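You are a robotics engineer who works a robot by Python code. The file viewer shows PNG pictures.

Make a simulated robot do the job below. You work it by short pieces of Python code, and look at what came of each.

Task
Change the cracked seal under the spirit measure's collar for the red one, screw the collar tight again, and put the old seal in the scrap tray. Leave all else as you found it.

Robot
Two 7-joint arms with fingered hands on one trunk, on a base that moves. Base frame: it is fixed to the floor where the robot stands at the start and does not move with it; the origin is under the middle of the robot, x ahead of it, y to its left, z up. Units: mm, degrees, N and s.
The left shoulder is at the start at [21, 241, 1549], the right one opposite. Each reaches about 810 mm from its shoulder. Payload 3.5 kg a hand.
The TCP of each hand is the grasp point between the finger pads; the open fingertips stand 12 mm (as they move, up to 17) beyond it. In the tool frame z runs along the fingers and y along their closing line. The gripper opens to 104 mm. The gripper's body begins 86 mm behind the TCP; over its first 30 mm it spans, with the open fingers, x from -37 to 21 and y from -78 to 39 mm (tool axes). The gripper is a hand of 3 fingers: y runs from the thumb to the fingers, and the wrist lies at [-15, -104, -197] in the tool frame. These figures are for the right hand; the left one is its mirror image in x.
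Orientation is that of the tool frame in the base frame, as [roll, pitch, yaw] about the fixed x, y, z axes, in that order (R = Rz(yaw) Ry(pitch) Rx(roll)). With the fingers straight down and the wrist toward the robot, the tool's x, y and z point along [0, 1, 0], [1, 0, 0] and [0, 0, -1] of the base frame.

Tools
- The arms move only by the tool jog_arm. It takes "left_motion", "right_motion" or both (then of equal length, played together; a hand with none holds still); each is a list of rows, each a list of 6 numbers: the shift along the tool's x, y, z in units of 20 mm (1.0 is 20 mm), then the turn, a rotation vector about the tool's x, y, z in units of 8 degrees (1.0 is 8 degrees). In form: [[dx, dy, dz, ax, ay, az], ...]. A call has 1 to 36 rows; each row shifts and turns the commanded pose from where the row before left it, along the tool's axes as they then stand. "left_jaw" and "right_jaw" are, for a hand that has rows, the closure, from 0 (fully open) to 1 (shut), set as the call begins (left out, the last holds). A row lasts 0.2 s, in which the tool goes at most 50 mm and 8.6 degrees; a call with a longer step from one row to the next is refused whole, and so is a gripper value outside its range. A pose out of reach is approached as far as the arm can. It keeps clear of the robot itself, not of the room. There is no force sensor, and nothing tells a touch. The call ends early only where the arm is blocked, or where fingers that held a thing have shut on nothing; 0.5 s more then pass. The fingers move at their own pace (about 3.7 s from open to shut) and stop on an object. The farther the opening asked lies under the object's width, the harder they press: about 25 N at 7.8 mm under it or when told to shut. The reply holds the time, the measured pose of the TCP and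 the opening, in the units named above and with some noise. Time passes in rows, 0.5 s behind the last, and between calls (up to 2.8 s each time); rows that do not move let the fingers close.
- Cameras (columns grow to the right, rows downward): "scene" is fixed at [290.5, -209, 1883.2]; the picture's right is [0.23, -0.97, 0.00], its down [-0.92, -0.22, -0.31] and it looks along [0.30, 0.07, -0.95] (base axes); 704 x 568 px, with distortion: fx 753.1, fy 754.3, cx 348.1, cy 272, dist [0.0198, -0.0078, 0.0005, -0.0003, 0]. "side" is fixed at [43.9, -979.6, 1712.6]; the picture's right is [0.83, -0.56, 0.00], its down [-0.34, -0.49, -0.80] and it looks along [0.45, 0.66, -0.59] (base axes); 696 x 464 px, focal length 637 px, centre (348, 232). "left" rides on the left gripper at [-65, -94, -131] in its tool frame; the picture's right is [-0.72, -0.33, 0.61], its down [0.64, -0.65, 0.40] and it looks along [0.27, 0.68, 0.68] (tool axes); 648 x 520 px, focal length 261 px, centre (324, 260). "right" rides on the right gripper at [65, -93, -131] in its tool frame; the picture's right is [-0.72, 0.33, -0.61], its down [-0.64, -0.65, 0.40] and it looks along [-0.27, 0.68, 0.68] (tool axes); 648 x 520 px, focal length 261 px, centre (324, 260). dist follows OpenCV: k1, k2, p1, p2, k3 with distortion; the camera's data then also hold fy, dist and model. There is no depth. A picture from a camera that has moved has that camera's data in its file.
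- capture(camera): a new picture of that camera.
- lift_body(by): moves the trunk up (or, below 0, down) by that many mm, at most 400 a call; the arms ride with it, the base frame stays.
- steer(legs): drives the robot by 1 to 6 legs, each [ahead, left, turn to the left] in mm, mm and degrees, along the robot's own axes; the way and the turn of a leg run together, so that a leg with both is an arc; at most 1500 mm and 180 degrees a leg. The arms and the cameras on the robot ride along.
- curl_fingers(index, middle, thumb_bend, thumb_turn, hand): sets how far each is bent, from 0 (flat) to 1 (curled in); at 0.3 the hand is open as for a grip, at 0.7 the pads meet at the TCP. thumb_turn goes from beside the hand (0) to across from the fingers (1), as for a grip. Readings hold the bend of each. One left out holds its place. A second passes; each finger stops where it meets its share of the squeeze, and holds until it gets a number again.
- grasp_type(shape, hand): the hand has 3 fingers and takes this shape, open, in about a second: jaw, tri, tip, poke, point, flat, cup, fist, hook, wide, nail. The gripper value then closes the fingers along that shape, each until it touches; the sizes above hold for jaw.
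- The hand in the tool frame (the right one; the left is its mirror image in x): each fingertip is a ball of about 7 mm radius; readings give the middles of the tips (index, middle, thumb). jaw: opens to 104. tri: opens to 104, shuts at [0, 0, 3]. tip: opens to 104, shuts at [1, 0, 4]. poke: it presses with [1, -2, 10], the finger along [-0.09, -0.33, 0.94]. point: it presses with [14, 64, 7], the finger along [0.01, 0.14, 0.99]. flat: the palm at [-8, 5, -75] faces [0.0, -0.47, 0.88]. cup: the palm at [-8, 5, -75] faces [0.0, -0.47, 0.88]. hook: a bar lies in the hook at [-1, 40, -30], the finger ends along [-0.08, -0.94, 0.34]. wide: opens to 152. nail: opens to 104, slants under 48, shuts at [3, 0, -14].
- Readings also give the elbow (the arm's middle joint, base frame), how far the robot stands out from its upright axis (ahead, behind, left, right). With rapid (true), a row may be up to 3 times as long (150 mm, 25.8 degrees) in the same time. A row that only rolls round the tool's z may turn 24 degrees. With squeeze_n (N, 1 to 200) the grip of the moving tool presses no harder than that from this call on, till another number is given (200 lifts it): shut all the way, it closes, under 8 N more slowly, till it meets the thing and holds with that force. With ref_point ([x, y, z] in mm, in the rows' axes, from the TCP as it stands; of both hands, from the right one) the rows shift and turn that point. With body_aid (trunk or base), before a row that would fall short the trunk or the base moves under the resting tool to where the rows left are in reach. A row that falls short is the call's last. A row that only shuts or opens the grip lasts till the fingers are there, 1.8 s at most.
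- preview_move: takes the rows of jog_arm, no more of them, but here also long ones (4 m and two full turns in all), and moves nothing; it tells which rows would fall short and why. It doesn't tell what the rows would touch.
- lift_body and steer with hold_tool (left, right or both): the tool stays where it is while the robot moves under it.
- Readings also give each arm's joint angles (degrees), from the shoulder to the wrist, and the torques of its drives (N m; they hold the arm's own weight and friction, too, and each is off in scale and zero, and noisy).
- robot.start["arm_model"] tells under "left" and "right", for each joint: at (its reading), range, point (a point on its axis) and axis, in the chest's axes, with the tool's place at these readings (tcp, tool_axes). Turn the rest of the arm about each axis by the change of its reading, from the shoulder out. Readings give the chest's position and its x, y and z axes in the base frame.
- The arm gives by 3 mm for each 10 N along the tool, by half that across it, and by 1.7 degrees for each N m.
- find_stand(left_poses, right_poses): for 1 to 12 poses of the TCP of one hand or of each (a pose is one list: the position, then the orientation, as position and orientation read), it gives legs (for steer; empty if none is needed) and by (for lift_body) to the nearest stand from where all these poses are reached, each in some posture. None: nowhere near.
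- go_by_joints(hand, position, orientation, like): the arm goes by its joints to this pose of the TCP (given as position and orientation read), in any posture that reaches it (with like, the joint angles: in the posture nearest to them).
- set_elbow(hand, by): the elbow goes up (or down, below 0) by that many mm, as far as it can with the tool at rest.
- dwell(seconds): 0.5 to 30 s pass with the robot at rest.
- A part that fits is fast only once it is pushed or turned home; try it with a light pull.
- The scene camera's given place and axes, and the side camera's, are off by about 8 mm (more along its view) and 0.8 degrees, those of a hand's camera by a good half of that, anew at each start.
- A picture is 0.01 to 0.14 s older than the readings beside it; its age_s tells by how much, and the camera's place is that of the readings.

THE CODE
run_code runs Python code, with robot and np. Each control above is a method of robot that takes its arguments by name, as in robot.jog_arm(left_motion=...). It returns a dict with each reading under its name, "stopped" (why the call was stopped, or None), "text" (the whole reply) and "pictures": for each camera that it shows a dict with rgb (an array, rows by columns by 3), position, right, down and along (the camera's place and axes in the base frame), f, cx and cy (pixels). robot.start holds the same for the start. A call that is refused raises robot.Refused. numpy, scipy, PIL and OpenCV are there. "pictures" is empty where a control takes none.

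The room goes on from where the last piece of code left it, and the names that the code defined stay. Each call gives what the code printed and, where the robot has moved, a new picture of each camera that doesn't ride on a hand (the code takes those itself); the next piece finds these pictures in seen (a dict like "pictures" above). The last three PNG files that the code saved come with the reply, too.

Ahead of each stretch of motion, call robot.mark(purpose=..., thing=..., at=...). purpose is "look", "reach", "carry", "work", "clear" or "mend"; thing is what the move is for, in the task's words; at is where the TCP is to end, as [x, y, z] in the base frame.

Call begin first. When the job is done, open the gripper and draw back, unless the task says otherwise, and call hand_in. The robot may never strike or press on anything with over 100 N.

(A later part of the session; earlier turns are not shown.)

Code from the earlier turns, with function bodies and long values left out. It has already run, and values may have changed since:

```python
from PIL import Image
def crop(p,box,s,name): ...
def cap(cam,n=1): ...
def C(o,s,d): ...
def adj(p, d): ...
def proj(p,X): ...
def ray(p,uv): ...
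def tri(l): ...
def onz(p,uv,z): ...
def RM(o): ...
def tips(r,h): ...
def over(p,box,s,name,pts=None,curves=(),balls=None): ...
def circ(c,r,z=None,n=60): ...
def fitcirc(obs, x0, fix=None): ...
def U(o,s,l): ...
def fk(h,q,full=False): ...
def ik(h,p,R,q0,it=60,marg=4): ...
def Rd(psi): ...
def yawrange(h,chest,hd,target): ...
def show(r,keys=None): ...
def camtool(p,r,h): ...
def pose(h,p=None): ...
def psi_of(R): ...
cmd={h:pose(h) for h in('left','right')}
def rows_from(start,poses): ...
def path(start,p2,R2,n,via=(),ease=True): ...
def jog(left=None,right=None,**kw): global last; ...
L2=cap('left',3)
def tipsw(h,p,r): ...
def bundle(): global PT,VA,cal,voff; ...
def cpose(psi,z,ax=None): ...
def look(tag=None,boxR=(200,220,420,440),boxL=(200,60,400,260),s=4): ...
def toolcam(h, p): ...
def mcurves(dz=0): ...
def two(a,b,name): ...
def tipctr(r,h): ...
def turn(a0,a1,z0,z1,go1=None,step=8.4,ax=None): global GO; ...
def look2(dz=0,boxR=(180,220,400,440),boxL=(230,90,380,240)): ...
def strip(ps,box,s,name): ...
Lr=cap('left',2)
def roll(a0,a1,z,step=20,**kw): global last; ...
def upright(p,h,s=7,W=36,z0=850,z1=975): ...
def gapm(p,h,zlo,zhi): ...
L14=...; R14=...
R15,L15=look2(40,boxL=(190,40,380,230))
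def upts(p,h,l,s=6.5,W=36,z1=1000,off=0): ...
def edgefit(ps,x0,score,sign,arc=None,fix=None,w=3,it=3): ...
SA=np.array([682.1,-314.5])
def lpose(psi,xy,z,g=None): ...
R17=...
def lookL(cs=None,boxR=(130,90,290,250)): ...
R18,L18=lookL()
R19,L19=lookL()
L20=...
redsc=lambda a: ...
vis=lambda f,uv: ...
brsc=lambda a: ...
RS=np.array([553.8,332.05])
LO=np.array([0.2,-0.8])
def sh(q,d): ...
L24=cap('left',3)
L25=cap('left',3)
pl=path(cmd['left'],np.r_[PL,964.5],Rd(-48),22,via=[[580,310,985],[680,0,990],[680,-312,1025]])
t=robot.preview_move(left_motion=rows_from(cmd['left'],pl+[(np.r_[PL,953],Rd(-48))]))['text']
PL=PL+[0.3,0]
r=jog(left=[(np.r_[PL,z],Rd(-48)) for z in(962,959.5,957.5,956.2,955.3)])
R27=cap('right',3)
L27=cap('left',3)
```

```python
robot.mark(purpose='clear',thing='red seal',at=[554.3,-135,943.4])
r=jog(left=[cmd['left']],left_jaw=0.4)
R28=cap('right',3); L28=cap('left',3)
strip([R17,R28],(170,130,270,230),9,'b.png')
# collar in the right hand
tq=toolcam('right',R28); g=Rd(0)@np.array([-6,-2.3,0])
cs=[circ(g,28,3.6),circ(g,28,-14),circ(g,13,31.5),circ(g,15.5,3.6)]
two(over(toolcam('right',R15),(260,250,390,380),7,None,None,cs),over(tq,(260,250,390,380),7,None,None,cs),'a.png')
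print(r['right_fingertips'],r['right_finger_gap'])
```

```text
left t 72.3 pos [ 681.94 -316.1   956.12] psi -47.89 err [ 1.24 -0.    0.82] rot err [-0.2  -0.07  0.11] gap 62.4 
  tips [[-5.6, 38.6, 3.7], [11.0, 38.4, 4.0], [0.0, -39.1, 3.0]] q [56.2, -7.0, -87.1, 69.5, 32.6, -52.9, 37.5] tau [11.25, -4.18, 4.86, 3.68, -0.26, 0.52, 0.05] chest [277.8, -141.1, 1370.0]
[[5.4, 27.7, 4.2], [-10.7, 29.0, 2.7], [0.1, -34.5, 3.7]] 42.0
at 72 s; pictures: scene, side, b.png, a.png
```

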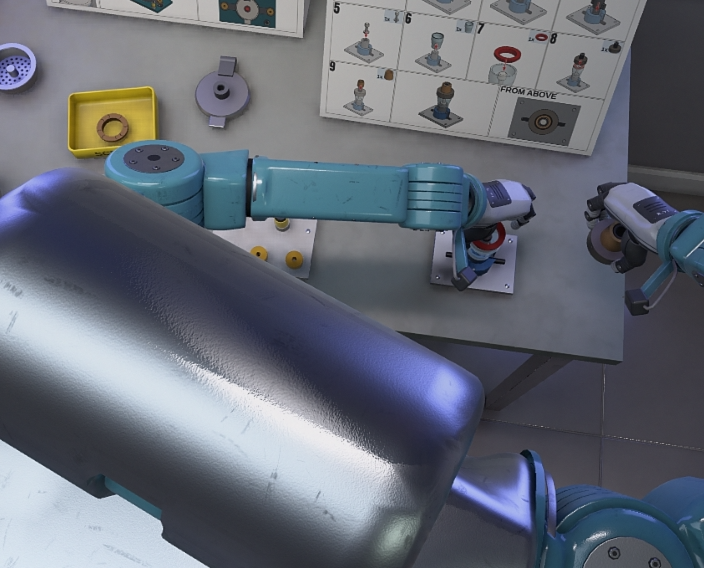

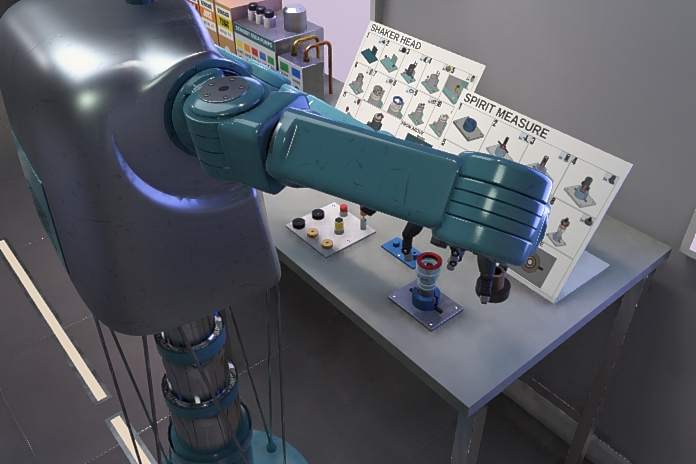

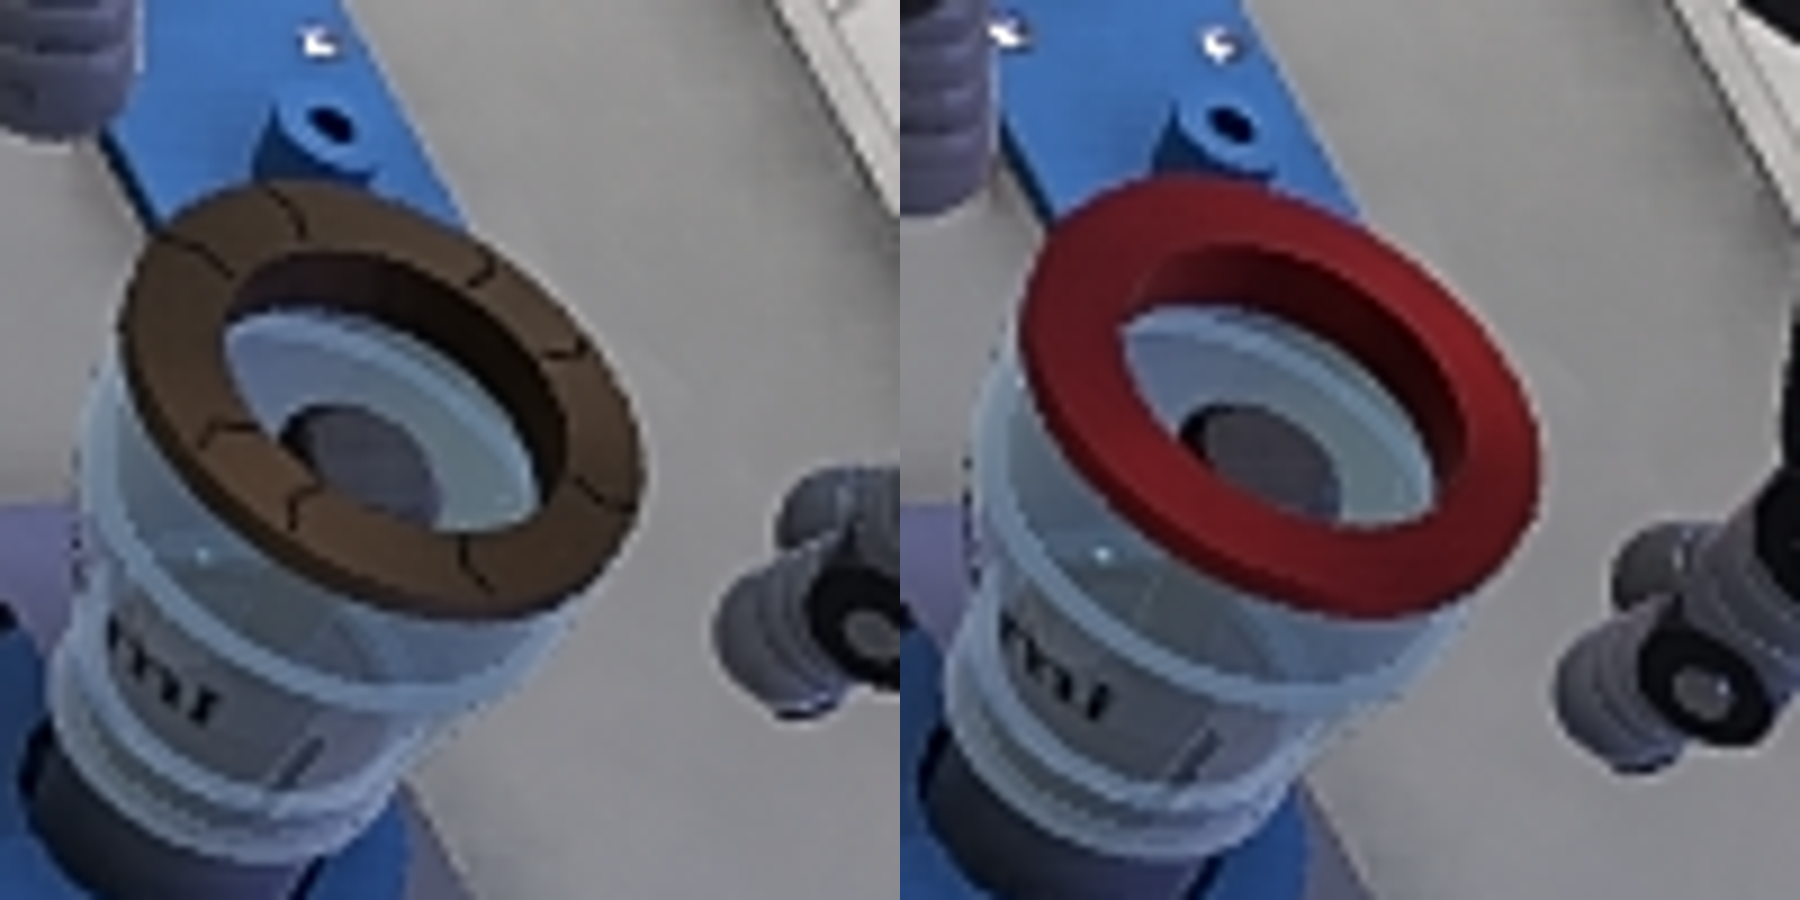

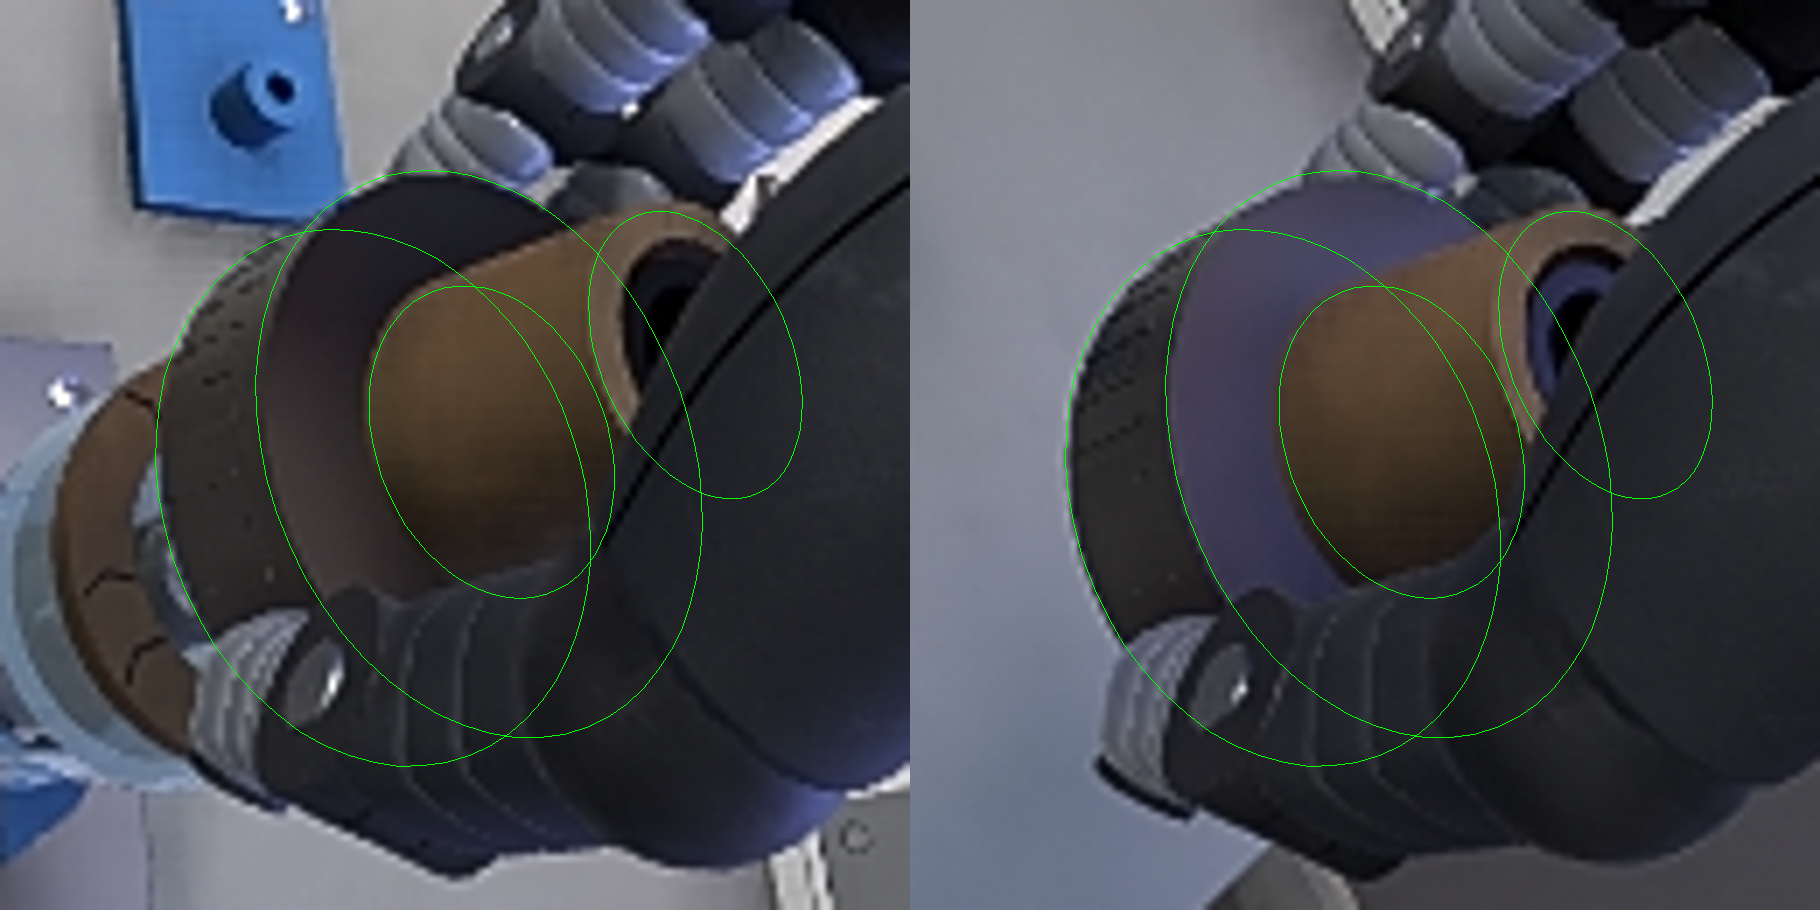

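```python
pl=path(cmd['left'],np.array([554.3,-135,943.4]),Rd(-45),11,via=[[681,-316,1010],[670,-300,995],[590,-185,995]])
print(np.array([p for p,_ in pl]))
AX2=np.array([681.5,-313.8])
pr=[cmd['right']]*5+path(cmd['right'],*cpose(405,971,AX2),7,via=[[680,-315,1003]])
print(np.array([p for p,_ in pr]))
pl+=[pl[-1]]
ext=[cpose(405,955)]+[cpose(a,954) for a in range(385,-66,-20)]
t=robot.preview_move(left_motion=rows_from(cmd['left'],pl+[pl[-1]]*len(ext)),right_motion=rows_from(cmd['right'],pr+ext))['text']; print(t)
t=robot.preview_move(left_motion=rows_from(cmd['left'],pl),right_motion=rows_from(cmd['right'],pr))['text']
if t.startswith('every'):
    robot.mark(purpose='carry',thing="spirit measure's collar back onto the glass",at=cpose(405,956)[0].tolist())
    r=jog(left=pl,right=pr)
    R29,L29=look2(19)
    Image.fromarray(np.hstack([upright(p,h,6.5,z0=870,z1=1010) for p,h in((L14,'left'),(L29,'left'),(R14,'right'),(R29,'right'))])).save('b.png')
```

```text
[[ 680.57 -315.81  965.04]
 [ 676.86 -310.24  984.42]
 [ 662.28 -289.11  993.49]
 [ 646.4  -266.25  993.07]
 [ 630.57 -243.54  989.93]
 [ 614.86 -221.04  985.14]
 [ 599.3  -198.81  978.81]
 [ 584.01 -177.02  970.62]
 [ 569.22 -156.02  959.85]
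 [ 558.8  -141.32  949.31]
 [ 554.3  -135.    943.4 ]]
[[ 690.   -455.    995.  ]
 [ 690.   -455.    995.  ]
 [ 690.   -455.    995.  ]
 [ 690.   -455.    995.  ]
 [ 690.   -455.    995.  ]
 [ 689.25 -444.56  995.55]
 [ 687.65 -422.17  996.37]
 [ 685.48 -392.3   996.48]
 [ 683.29 -362.48  994.83]
 [ 681.06 -333.1   989.72]
 [ 679.43 -313.21  979.86]
 [ 678.88 -307.93  971.  ]]
right hand would fall short: row 33, 34, 35, 36 (row 33: joint 5, 7 at its end (1 is at the shoulder); short by 2.0 mm and 17.0 degrees; the last pose is in reach with the trunk moved by -150.0 mm; with body_aid the robot looks for a place from which the rows are in reach)
left fingertips at the last pose, as now bent (base frame): [[578.0, -166.0, 940.0], [589.0, -154.0, 940.0], [527.0, -107.0, 941.0]]
right fingertips at the last pose, as now bent (base frame): [[708.0, -332.0, 950.0], [695.0, -343.0, 951.0], [668.0, -285.0, 951.0]]
left t 75.2 pos [ 556.82 -135.24  943.15] psi -45.32 err [ 2.52 -0.24 -0.25] rot err [-0.17  0.   -0.32] gap 62.4 
  tips [[-5.6, 38.6, 3.7], [11.0, 38.4, 4.0], [0.0, -39.1, 3.0]] q [45.2, 30.6, -92.8, 121.1, 12.8, -64.3, 53.6] tau [8.48, 0.25, 4.44, 4.34, -0.29, 0.45, 0.01] chest [278.0, -141.0, 1370.2]
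right t 75.2 pos [ 680.35 -308.46  971.27] psi 45.19 err [ 1.47 -0.53  0.27] rot err [-0.    0.17  0.19] gap 41.8 
  tips [[5.4, 27.7, 4.2], [-10.7, 29.0, 2.7], [1.4, -33.2, 1.8]] q [83.3, 50.7, -120.2, 111.3, -141.9, 27.3, -133.1] tau [10.43, 1.2, 5.45, 1.37, -0.04, -0.47, -0.04] chest [278.0, -141.0, 1370.2]
at 75 s; pictures: scene, side, a.png, b.png
```

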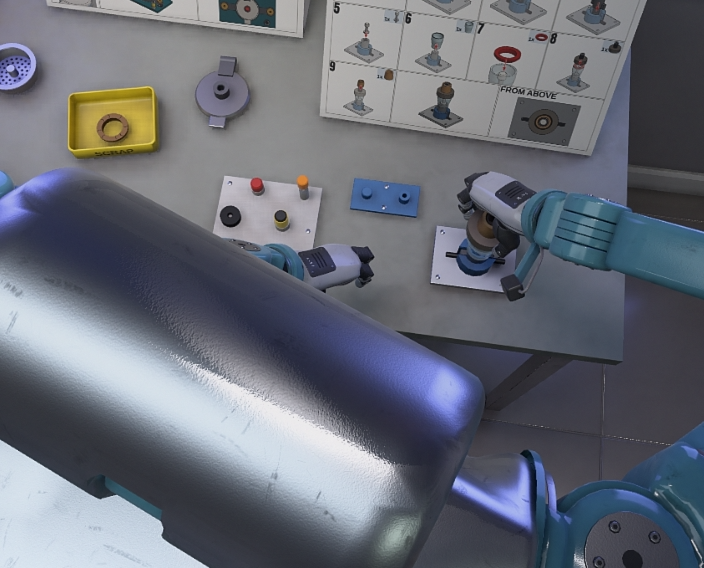

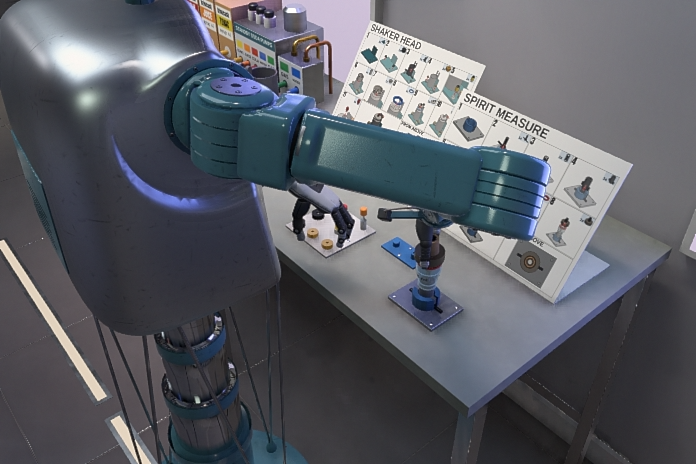

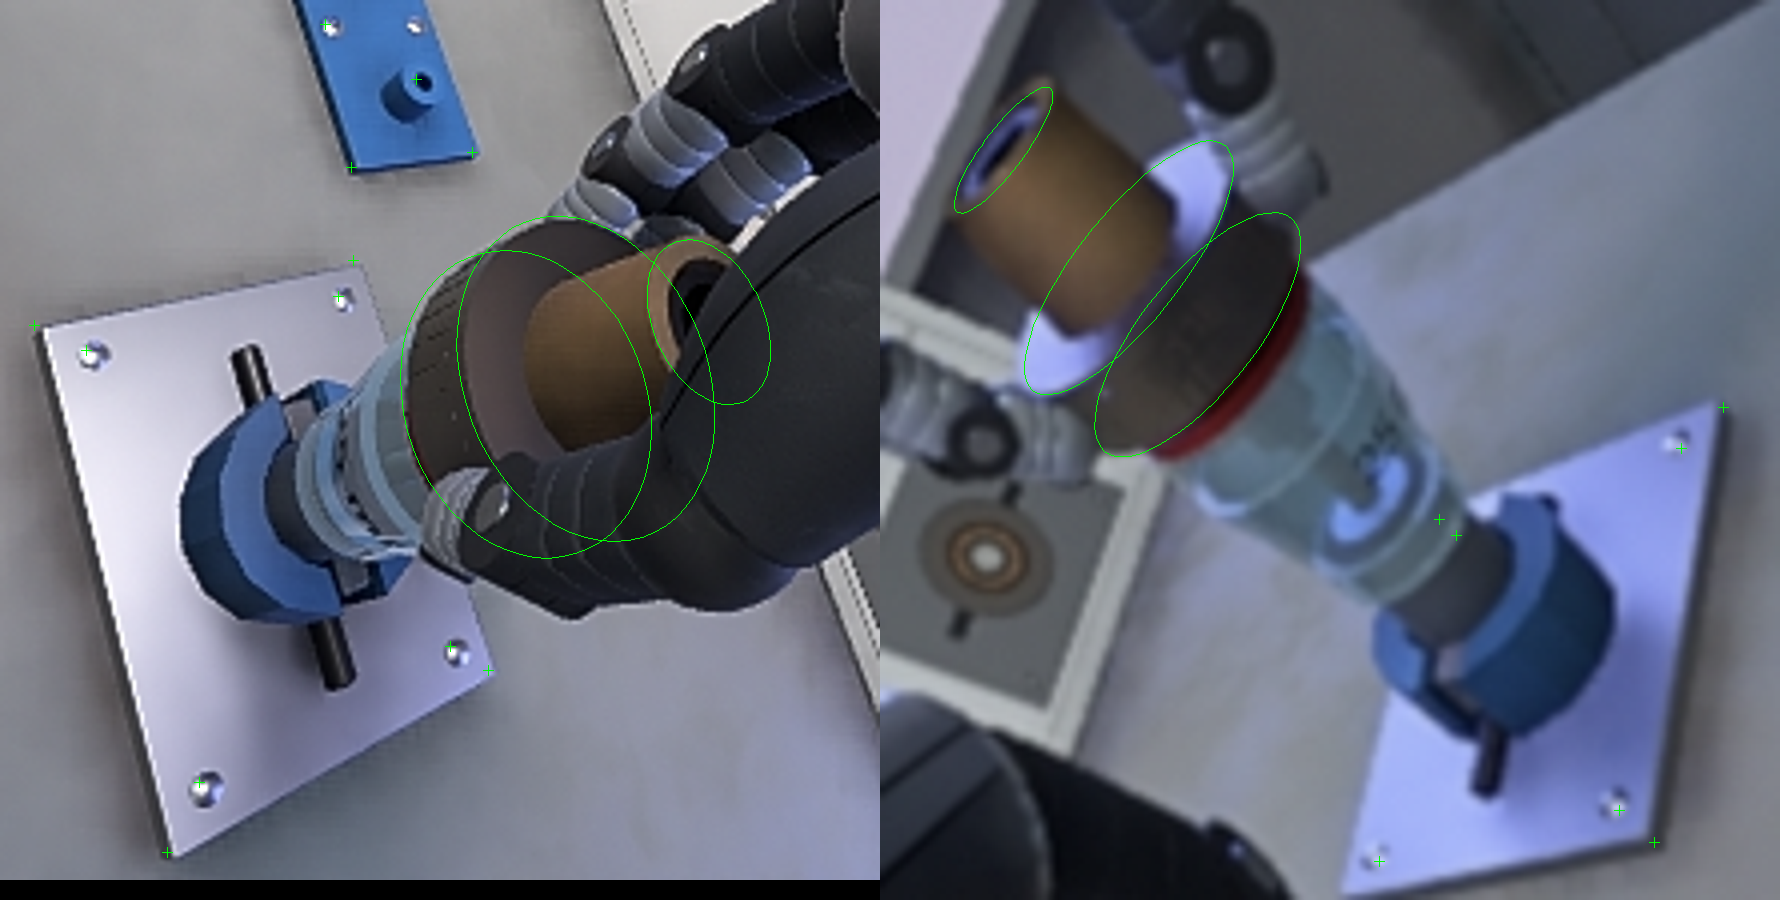

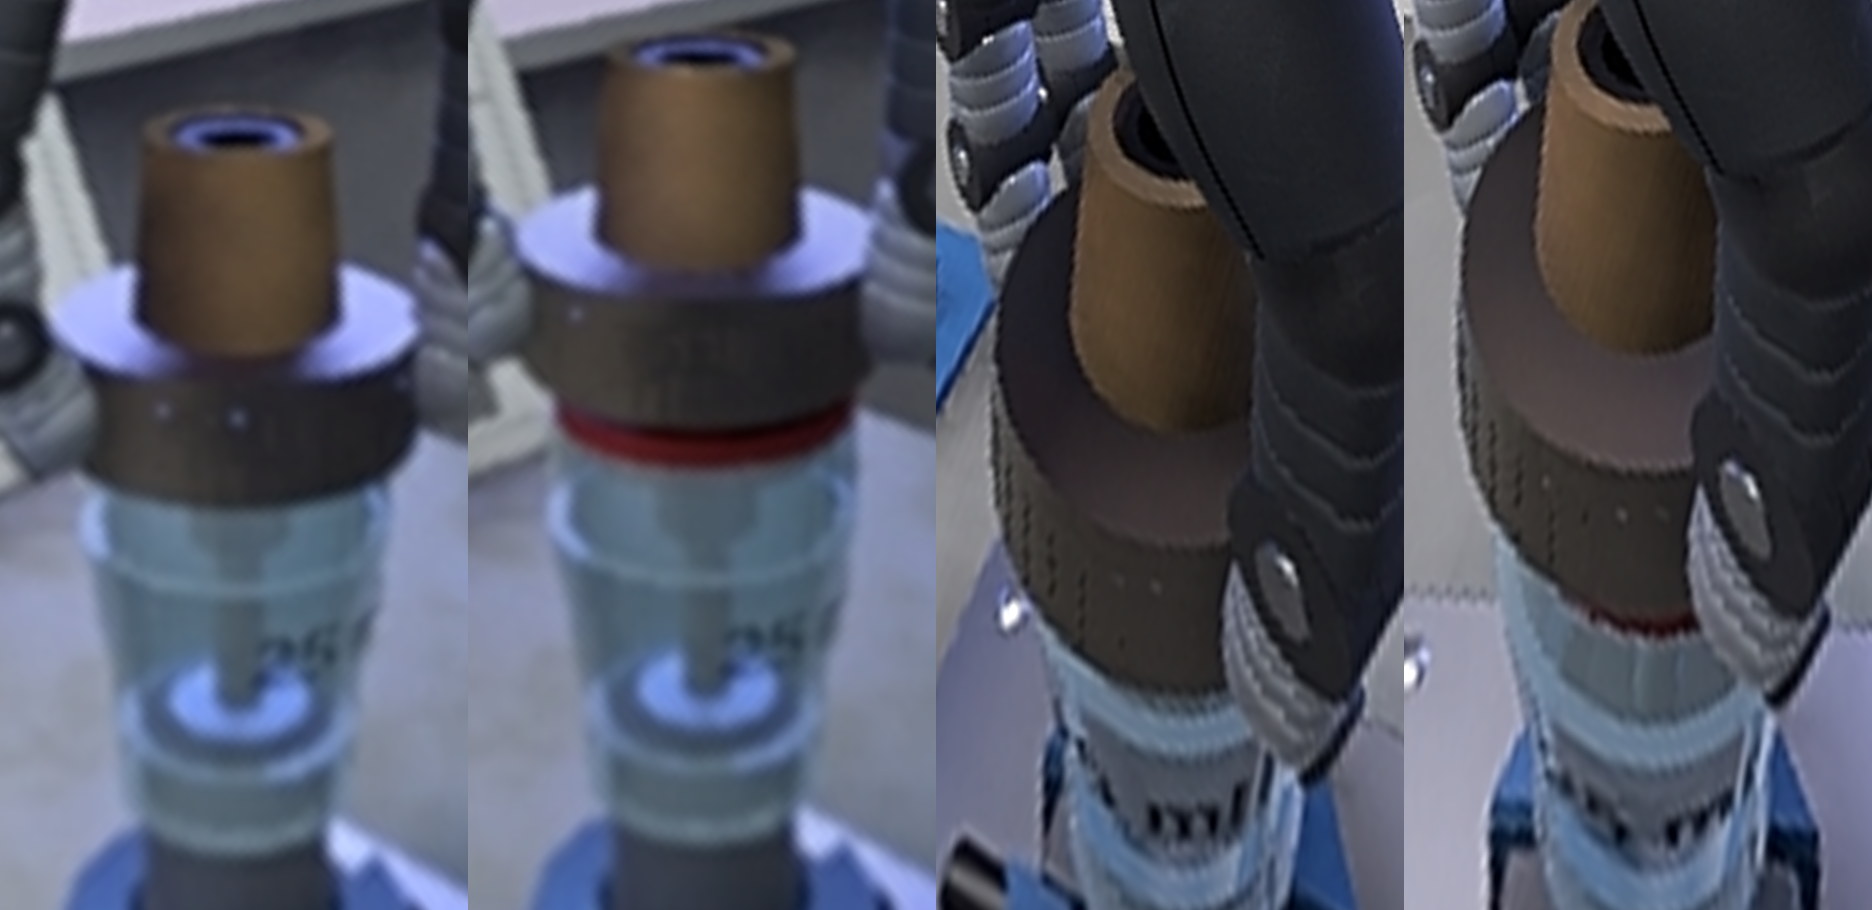

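```python
AX3=AX2+[-0.2,-1.4]
r=jog(right=[cpose(405,z,AX3) for z in(968.5,966,963.5,961,959)])
R30,L30=look2(7)
Image.fromarray(np.hstack([upright(p,h,6.5,z0=870,z1=1010) for p,h in((L14,'left'),(L30,'left'),(R14,'right'),(R30,'right'))])).save('b.png')
def gp(p):
    t,g=gapm(p,'left',918,940); d=np.gradient(g); m=t>2.5; return t[m][np.argmin(d[m])]
print(gp(L30))
```

```text
right t 76.7 pos [ 679.8  -309.23  957.92] psi 45.17 err [ 1.11  0.1  -1.08] rot err [-0.1   0.02  0.17] gap 41.8 
  tips [[5.4, 27.7, 4.2], [-10.7, 29.0, 2.7], [-0.5, -34.8, 2.7]] q [80.9, 50.4, -119.5, 109.7, -144.0, 26.4, -132.5] tau [10.42, 0.47, 5.38, 1.08, -0.06, -0.52, -0.04] chest [277.8, -141.1, 1370.2]
11.5
at 77 s; pictures: scene, side, a.png, b.png
```

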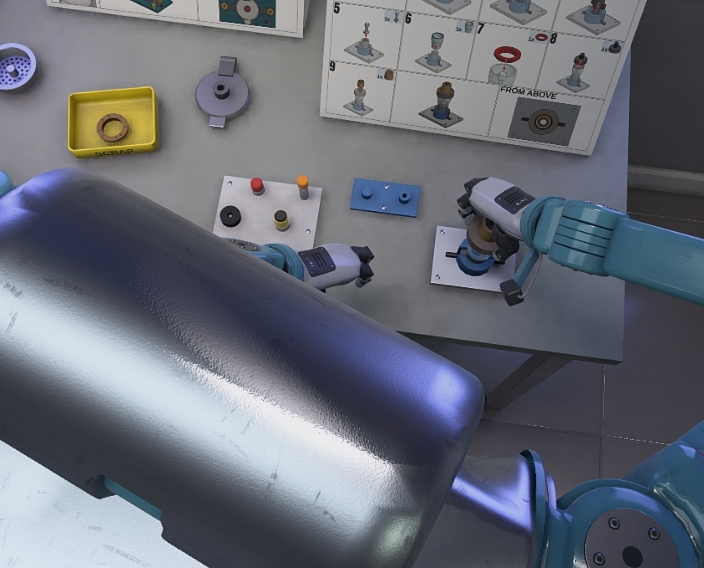

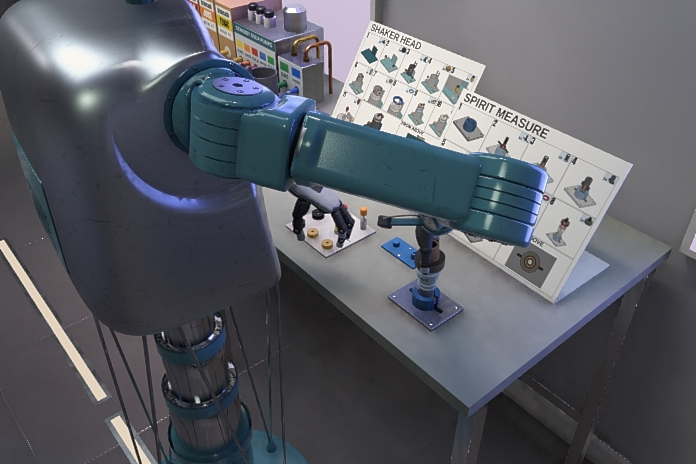

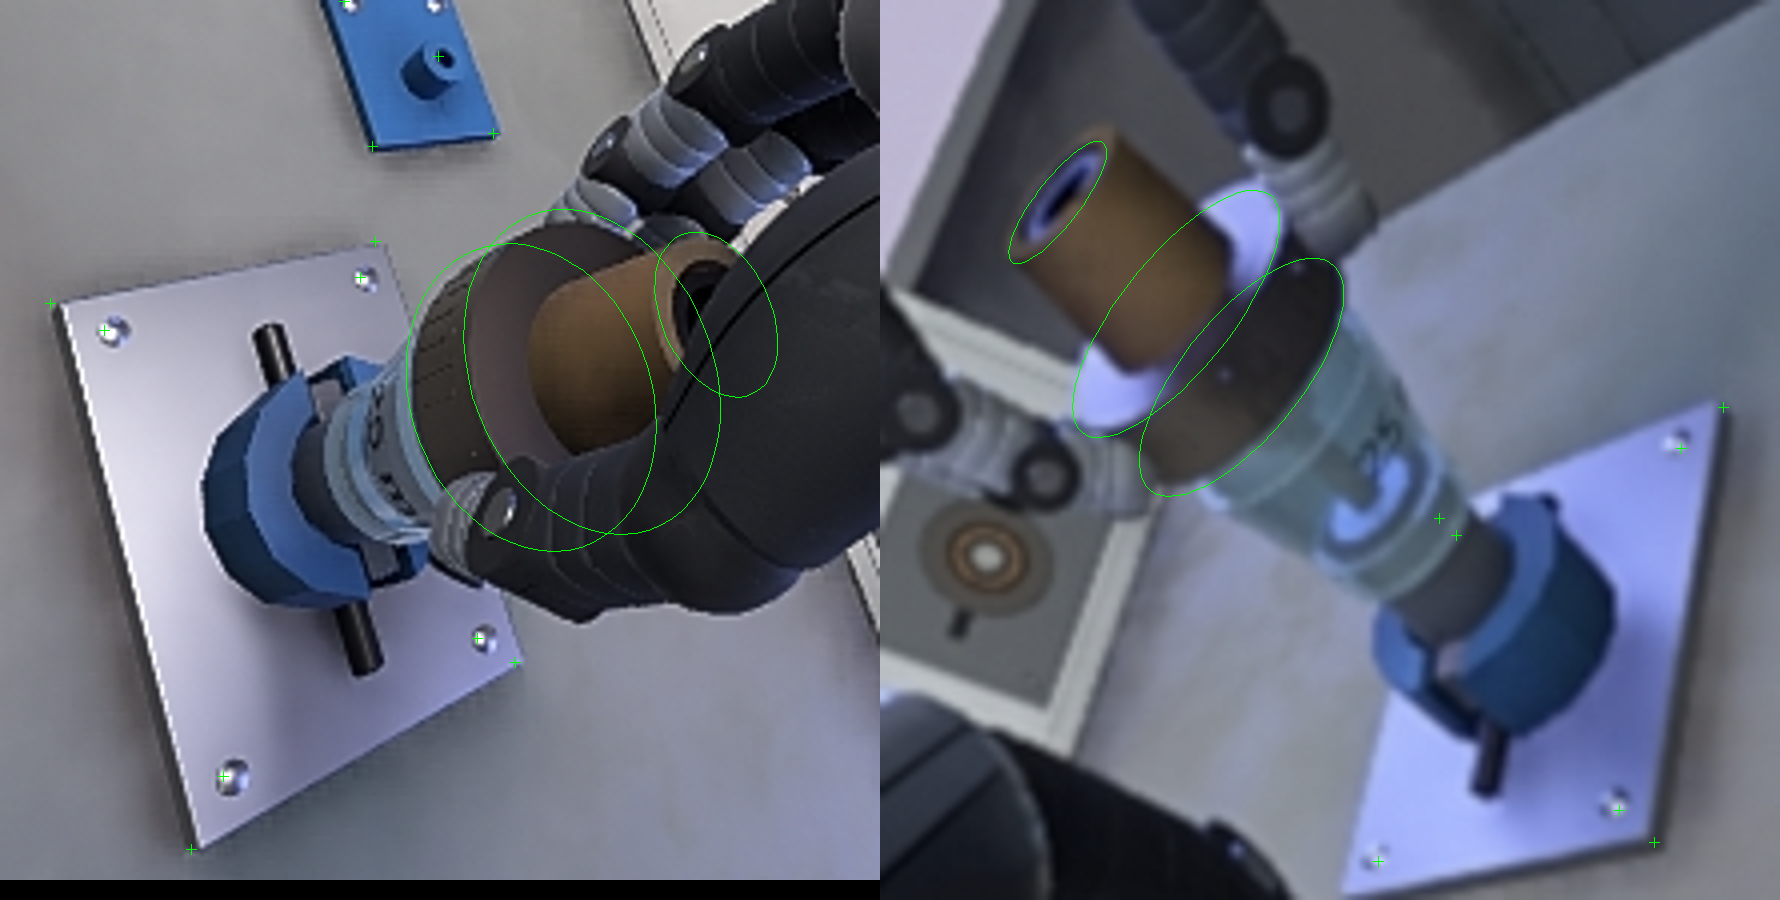

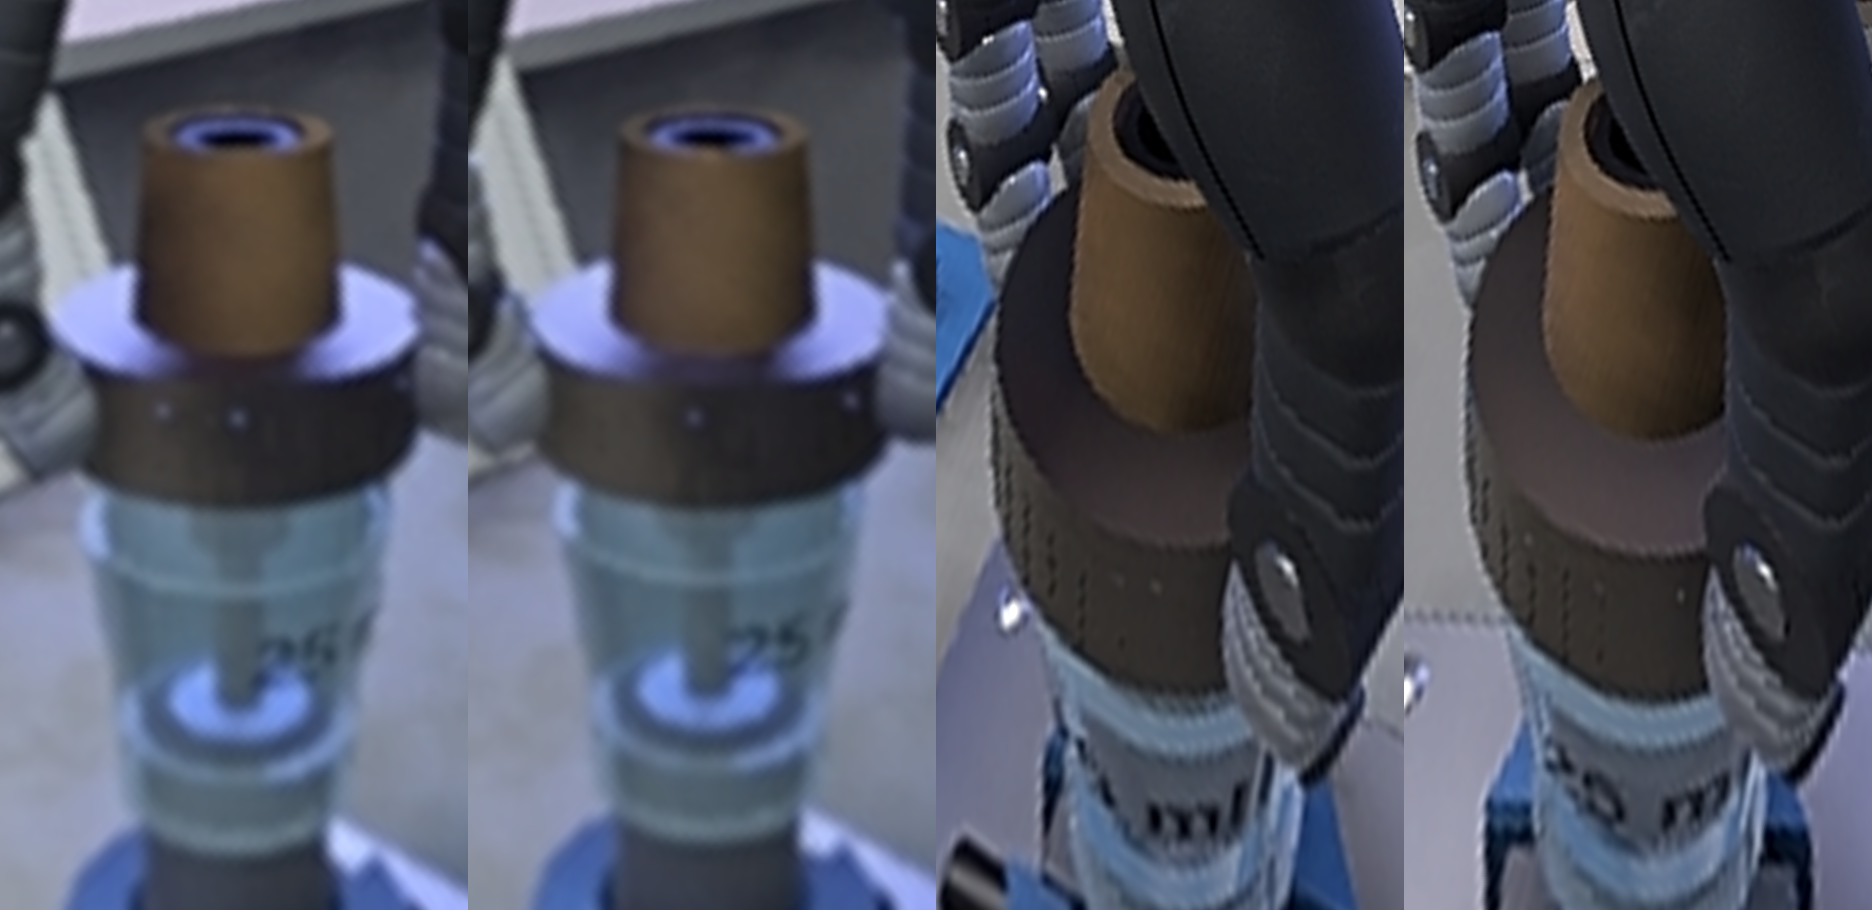

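```python
robot.mark(purpose='work',thing="screw the spirit measure's collar on",at=cpose(250,954)[0].tolist())
AX4=np.array([681.4,-314.3])
ps=[cpose(405,957,AX3+[0,.4]),cpose(405,955,AX3+[0,.6])]+turn(405,250,955,954.1,ax=AX4)
t=robot.preview_move(right_motion=rows_from(cmd['right'],ps))['text']; print(t)
if t.startswith('every'):
    r=jog(right=ps); print(tipctr(r,'right'))
    R31,L31=look2(3); print(gp(L31))
    Image.fromarray(np.hstack([upright(p,h,6.5,z0=870,z1=1010) for p,h in((L2,'left'),(Lr,'left'),(L30,'left'),(L31,'left'))])).save('b.png')
```

```text
every row is in reach
right fingertips at the last pose, as now bent (base frame): [[682.0, -347.0, 951.0], [665.0, -343.0, 952.0], [697.0, -287.0, 952.0]]
right t 81.3 pos [ 685.62 -318.99  955.56] psi -110.03 err [-0.63 -0.48  1.46] rot err [ 0.17  0.09 -0.03] gap 41.8 
  tips [[5.4, 27.7, 4.2], [-10.7, 29.0, 2.7], [-0.5, -34.8, 2.7]] q [74.3, 16.0, -106.0, 77.0, -105.1, 103.2, -3.5] tau [10.75, -0.48, 4.23, 0.4, 0.27, 0.62, -0.02] chest [278.5, -141.9, 1369.2]
(array([-5.17, -2.83]), np.float64(32.308074065905586))
8.4
at 81 s; pictures: scene, side, a.png, b.png
```

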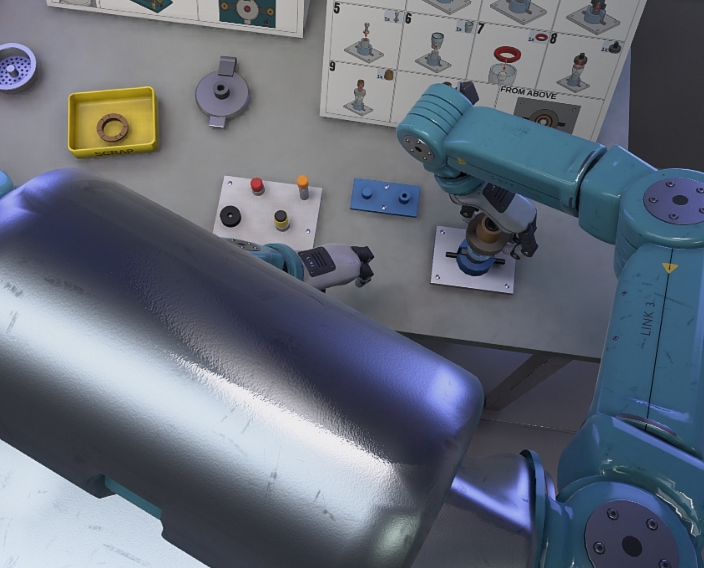

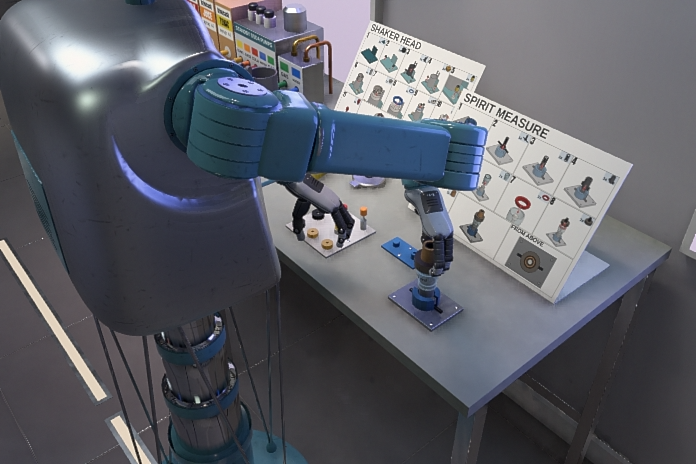

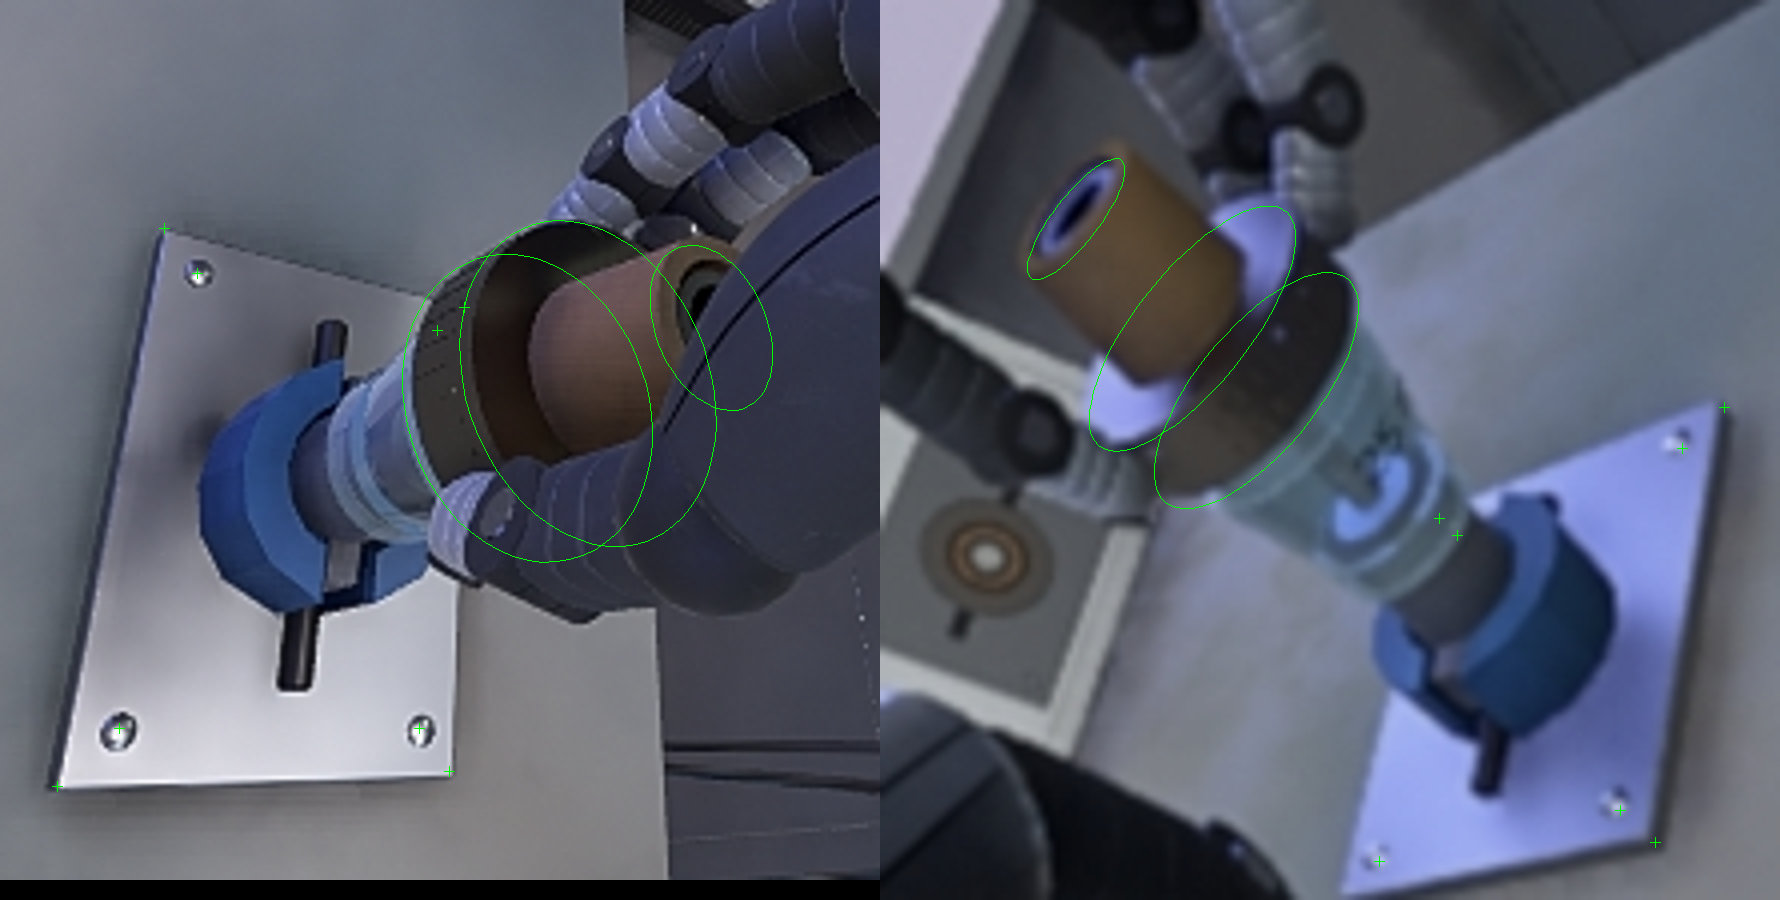

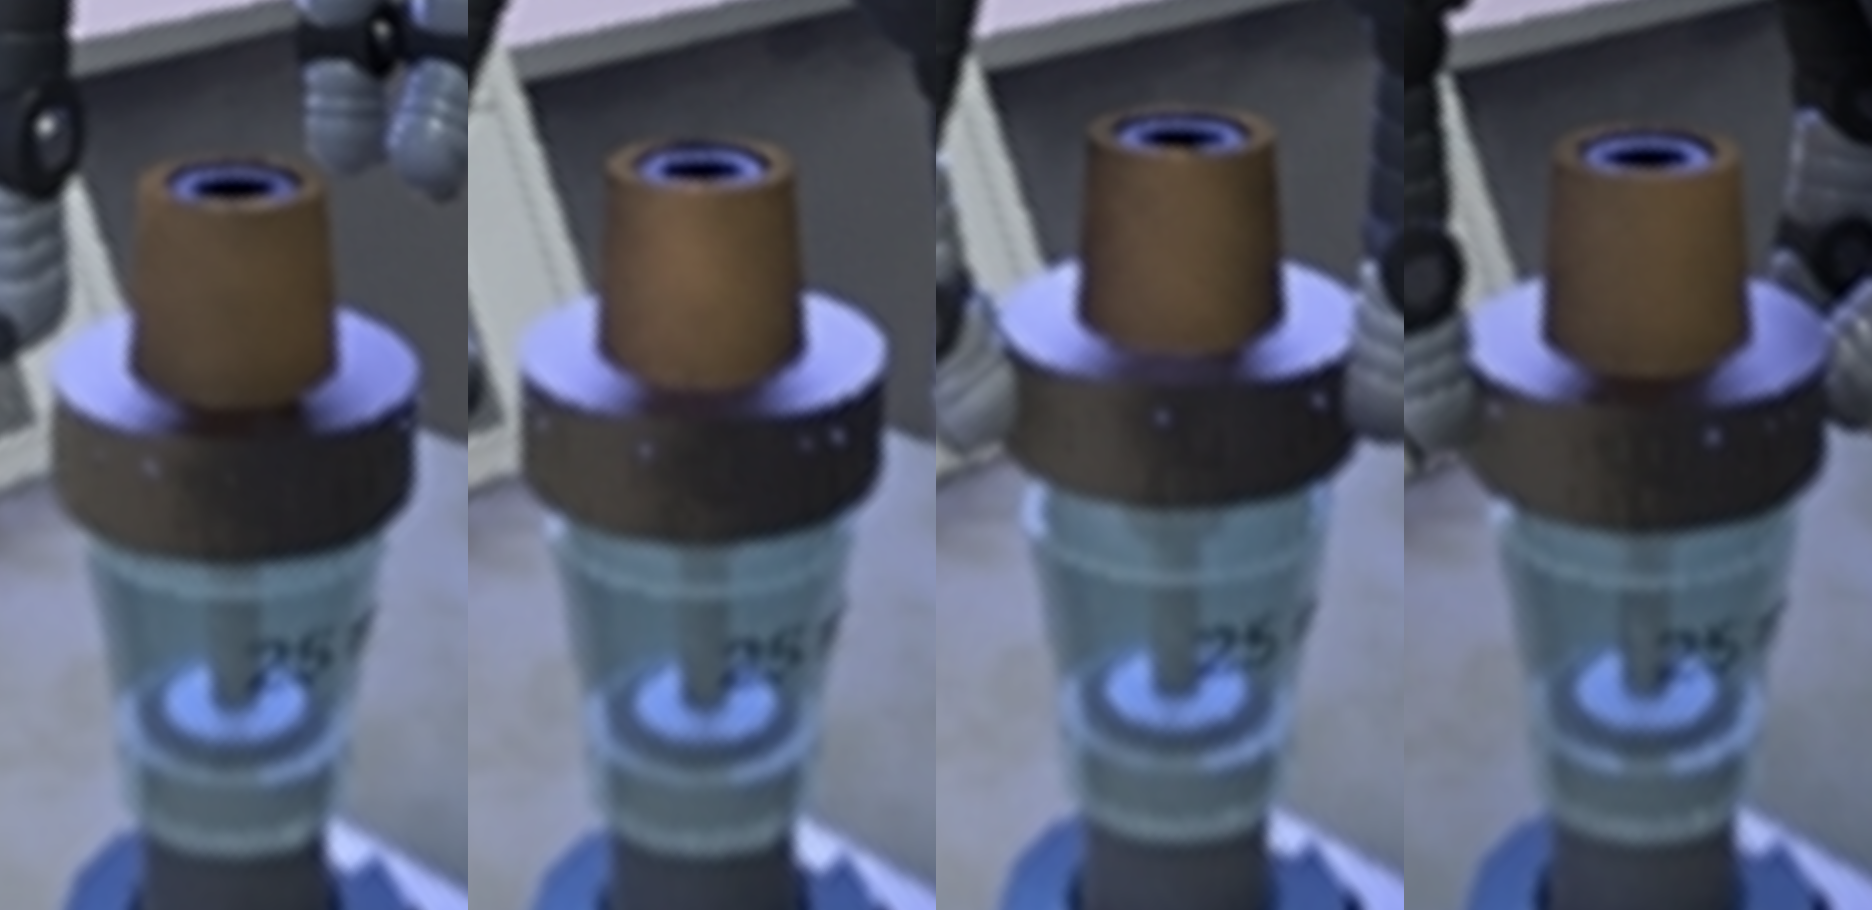

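```python
t=robot.preview_move(right_motion=rows_from(cmd['right'],turn(250,-50,954.1,952.5,ax=AX4)))['text']; print(t)
robot.mark(purpose='work',thing="screw the spirit measure's collar on",at=cpose(30,953)[0].tolist())
end=None
for e in(-45,-30,-15,0,10,20,30,45,60):
    ps=turn(250,e,954.1,954.1-(250-e)/180,ax=AX4)
    if robot.preview_move(right_motion=rows_from(cmd['right'],ps))['text'].startswith('every'): end=e; break
print(end)
```

```text
right hand would fall short: row 28, 29, 30, 31, 32, 33, 34, 35, 36 (row 28: joint 5, 7 at its end (1 is at the shoulder); short by 1.0 mm and 6.0 degrees; another posture of the arm reaches the last pose; with body_aid the robot looks for a place from which the rows are in reach)
right fingertips at the last pose, as now bent (base frame): [[709.0, -330.0, 951.0], [697.0, -343.0, 952.0], [665.0, -287.0, 952.0]]
20
at 81 s; pictures: scene, side
```

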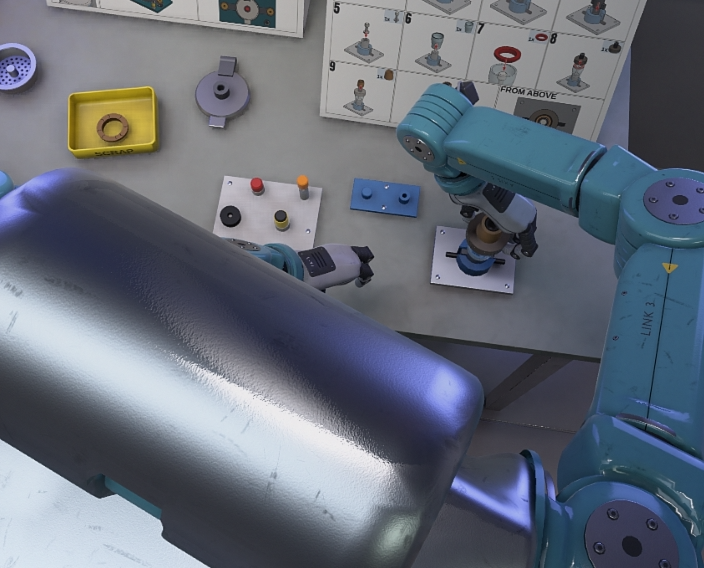

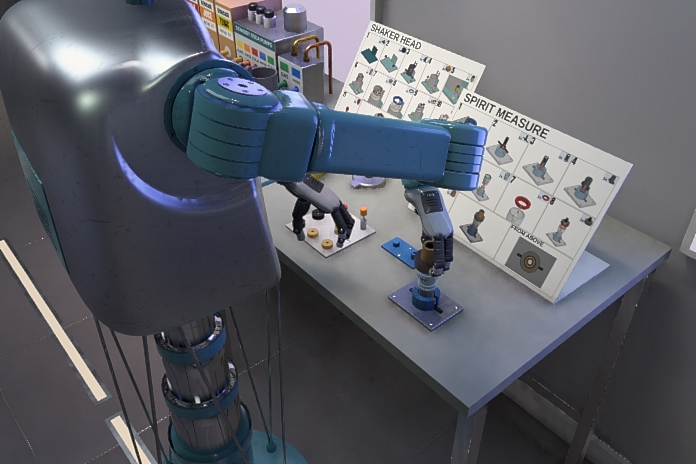

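```python
r=jog(right=turn(250,25,954.1,953.2,ax=AX4)); print(tipctr(r,'right'))
R32,L32=look2(2); print(gp(L32))
Image.fromarray(np.hstack([upright(p,h,6.5,z0=870,z1=1010) for p,h in((L2,'left'),(Lr,'left'),(L31,'left'),(L32,'left'))])).save('b.png')
print(robot.preview_move(right_motion=[[0,0,0,0,0,-20/8]]*19+[[0,0,0,0,0,-5/8]]*8)['text'])
```

```text
right t 87.3 pos [ 680.81 -309.75  955.21] psi 25.13 err [-0.14 -1.86  2.01] rot err [ 0.37 -0.07  0.13] gap 41.7 
  tips [[5.4, 27.7, 4.2], [-10.7, 29.0, 2.7], [1.9, -33.9, 2.6]] q [3.0, 12.5, -11.5, 113.9, -161.2, 75.0, 172.2] tau [5.17, 0.88, 1.4, 4.45, -0.1, -0.08, 0.02] chest [277.8, -141.0, 1369.5]
(array([-5.15, -2.6 ]), np.float64(32.083891994861524))
7.3
right hand would fall short: row 24, 25, 26, 27 (row 24: joint 3, 7 at its end (1 is at the shoulder); short by 1.0 mm and 5.0 degrees; another posture of the arm reaches the last pose; with body_aid the robot looks for a place from which the rows are in reach)
right fingertips at the last pose, as now bent (base frame): [[677.0, -282.0, 951.0], [694.0, -281.0, 952.0], [677.0, -343.0, 952.0]]
at 87 s; pictures: scene, side, a.png, b.png
```

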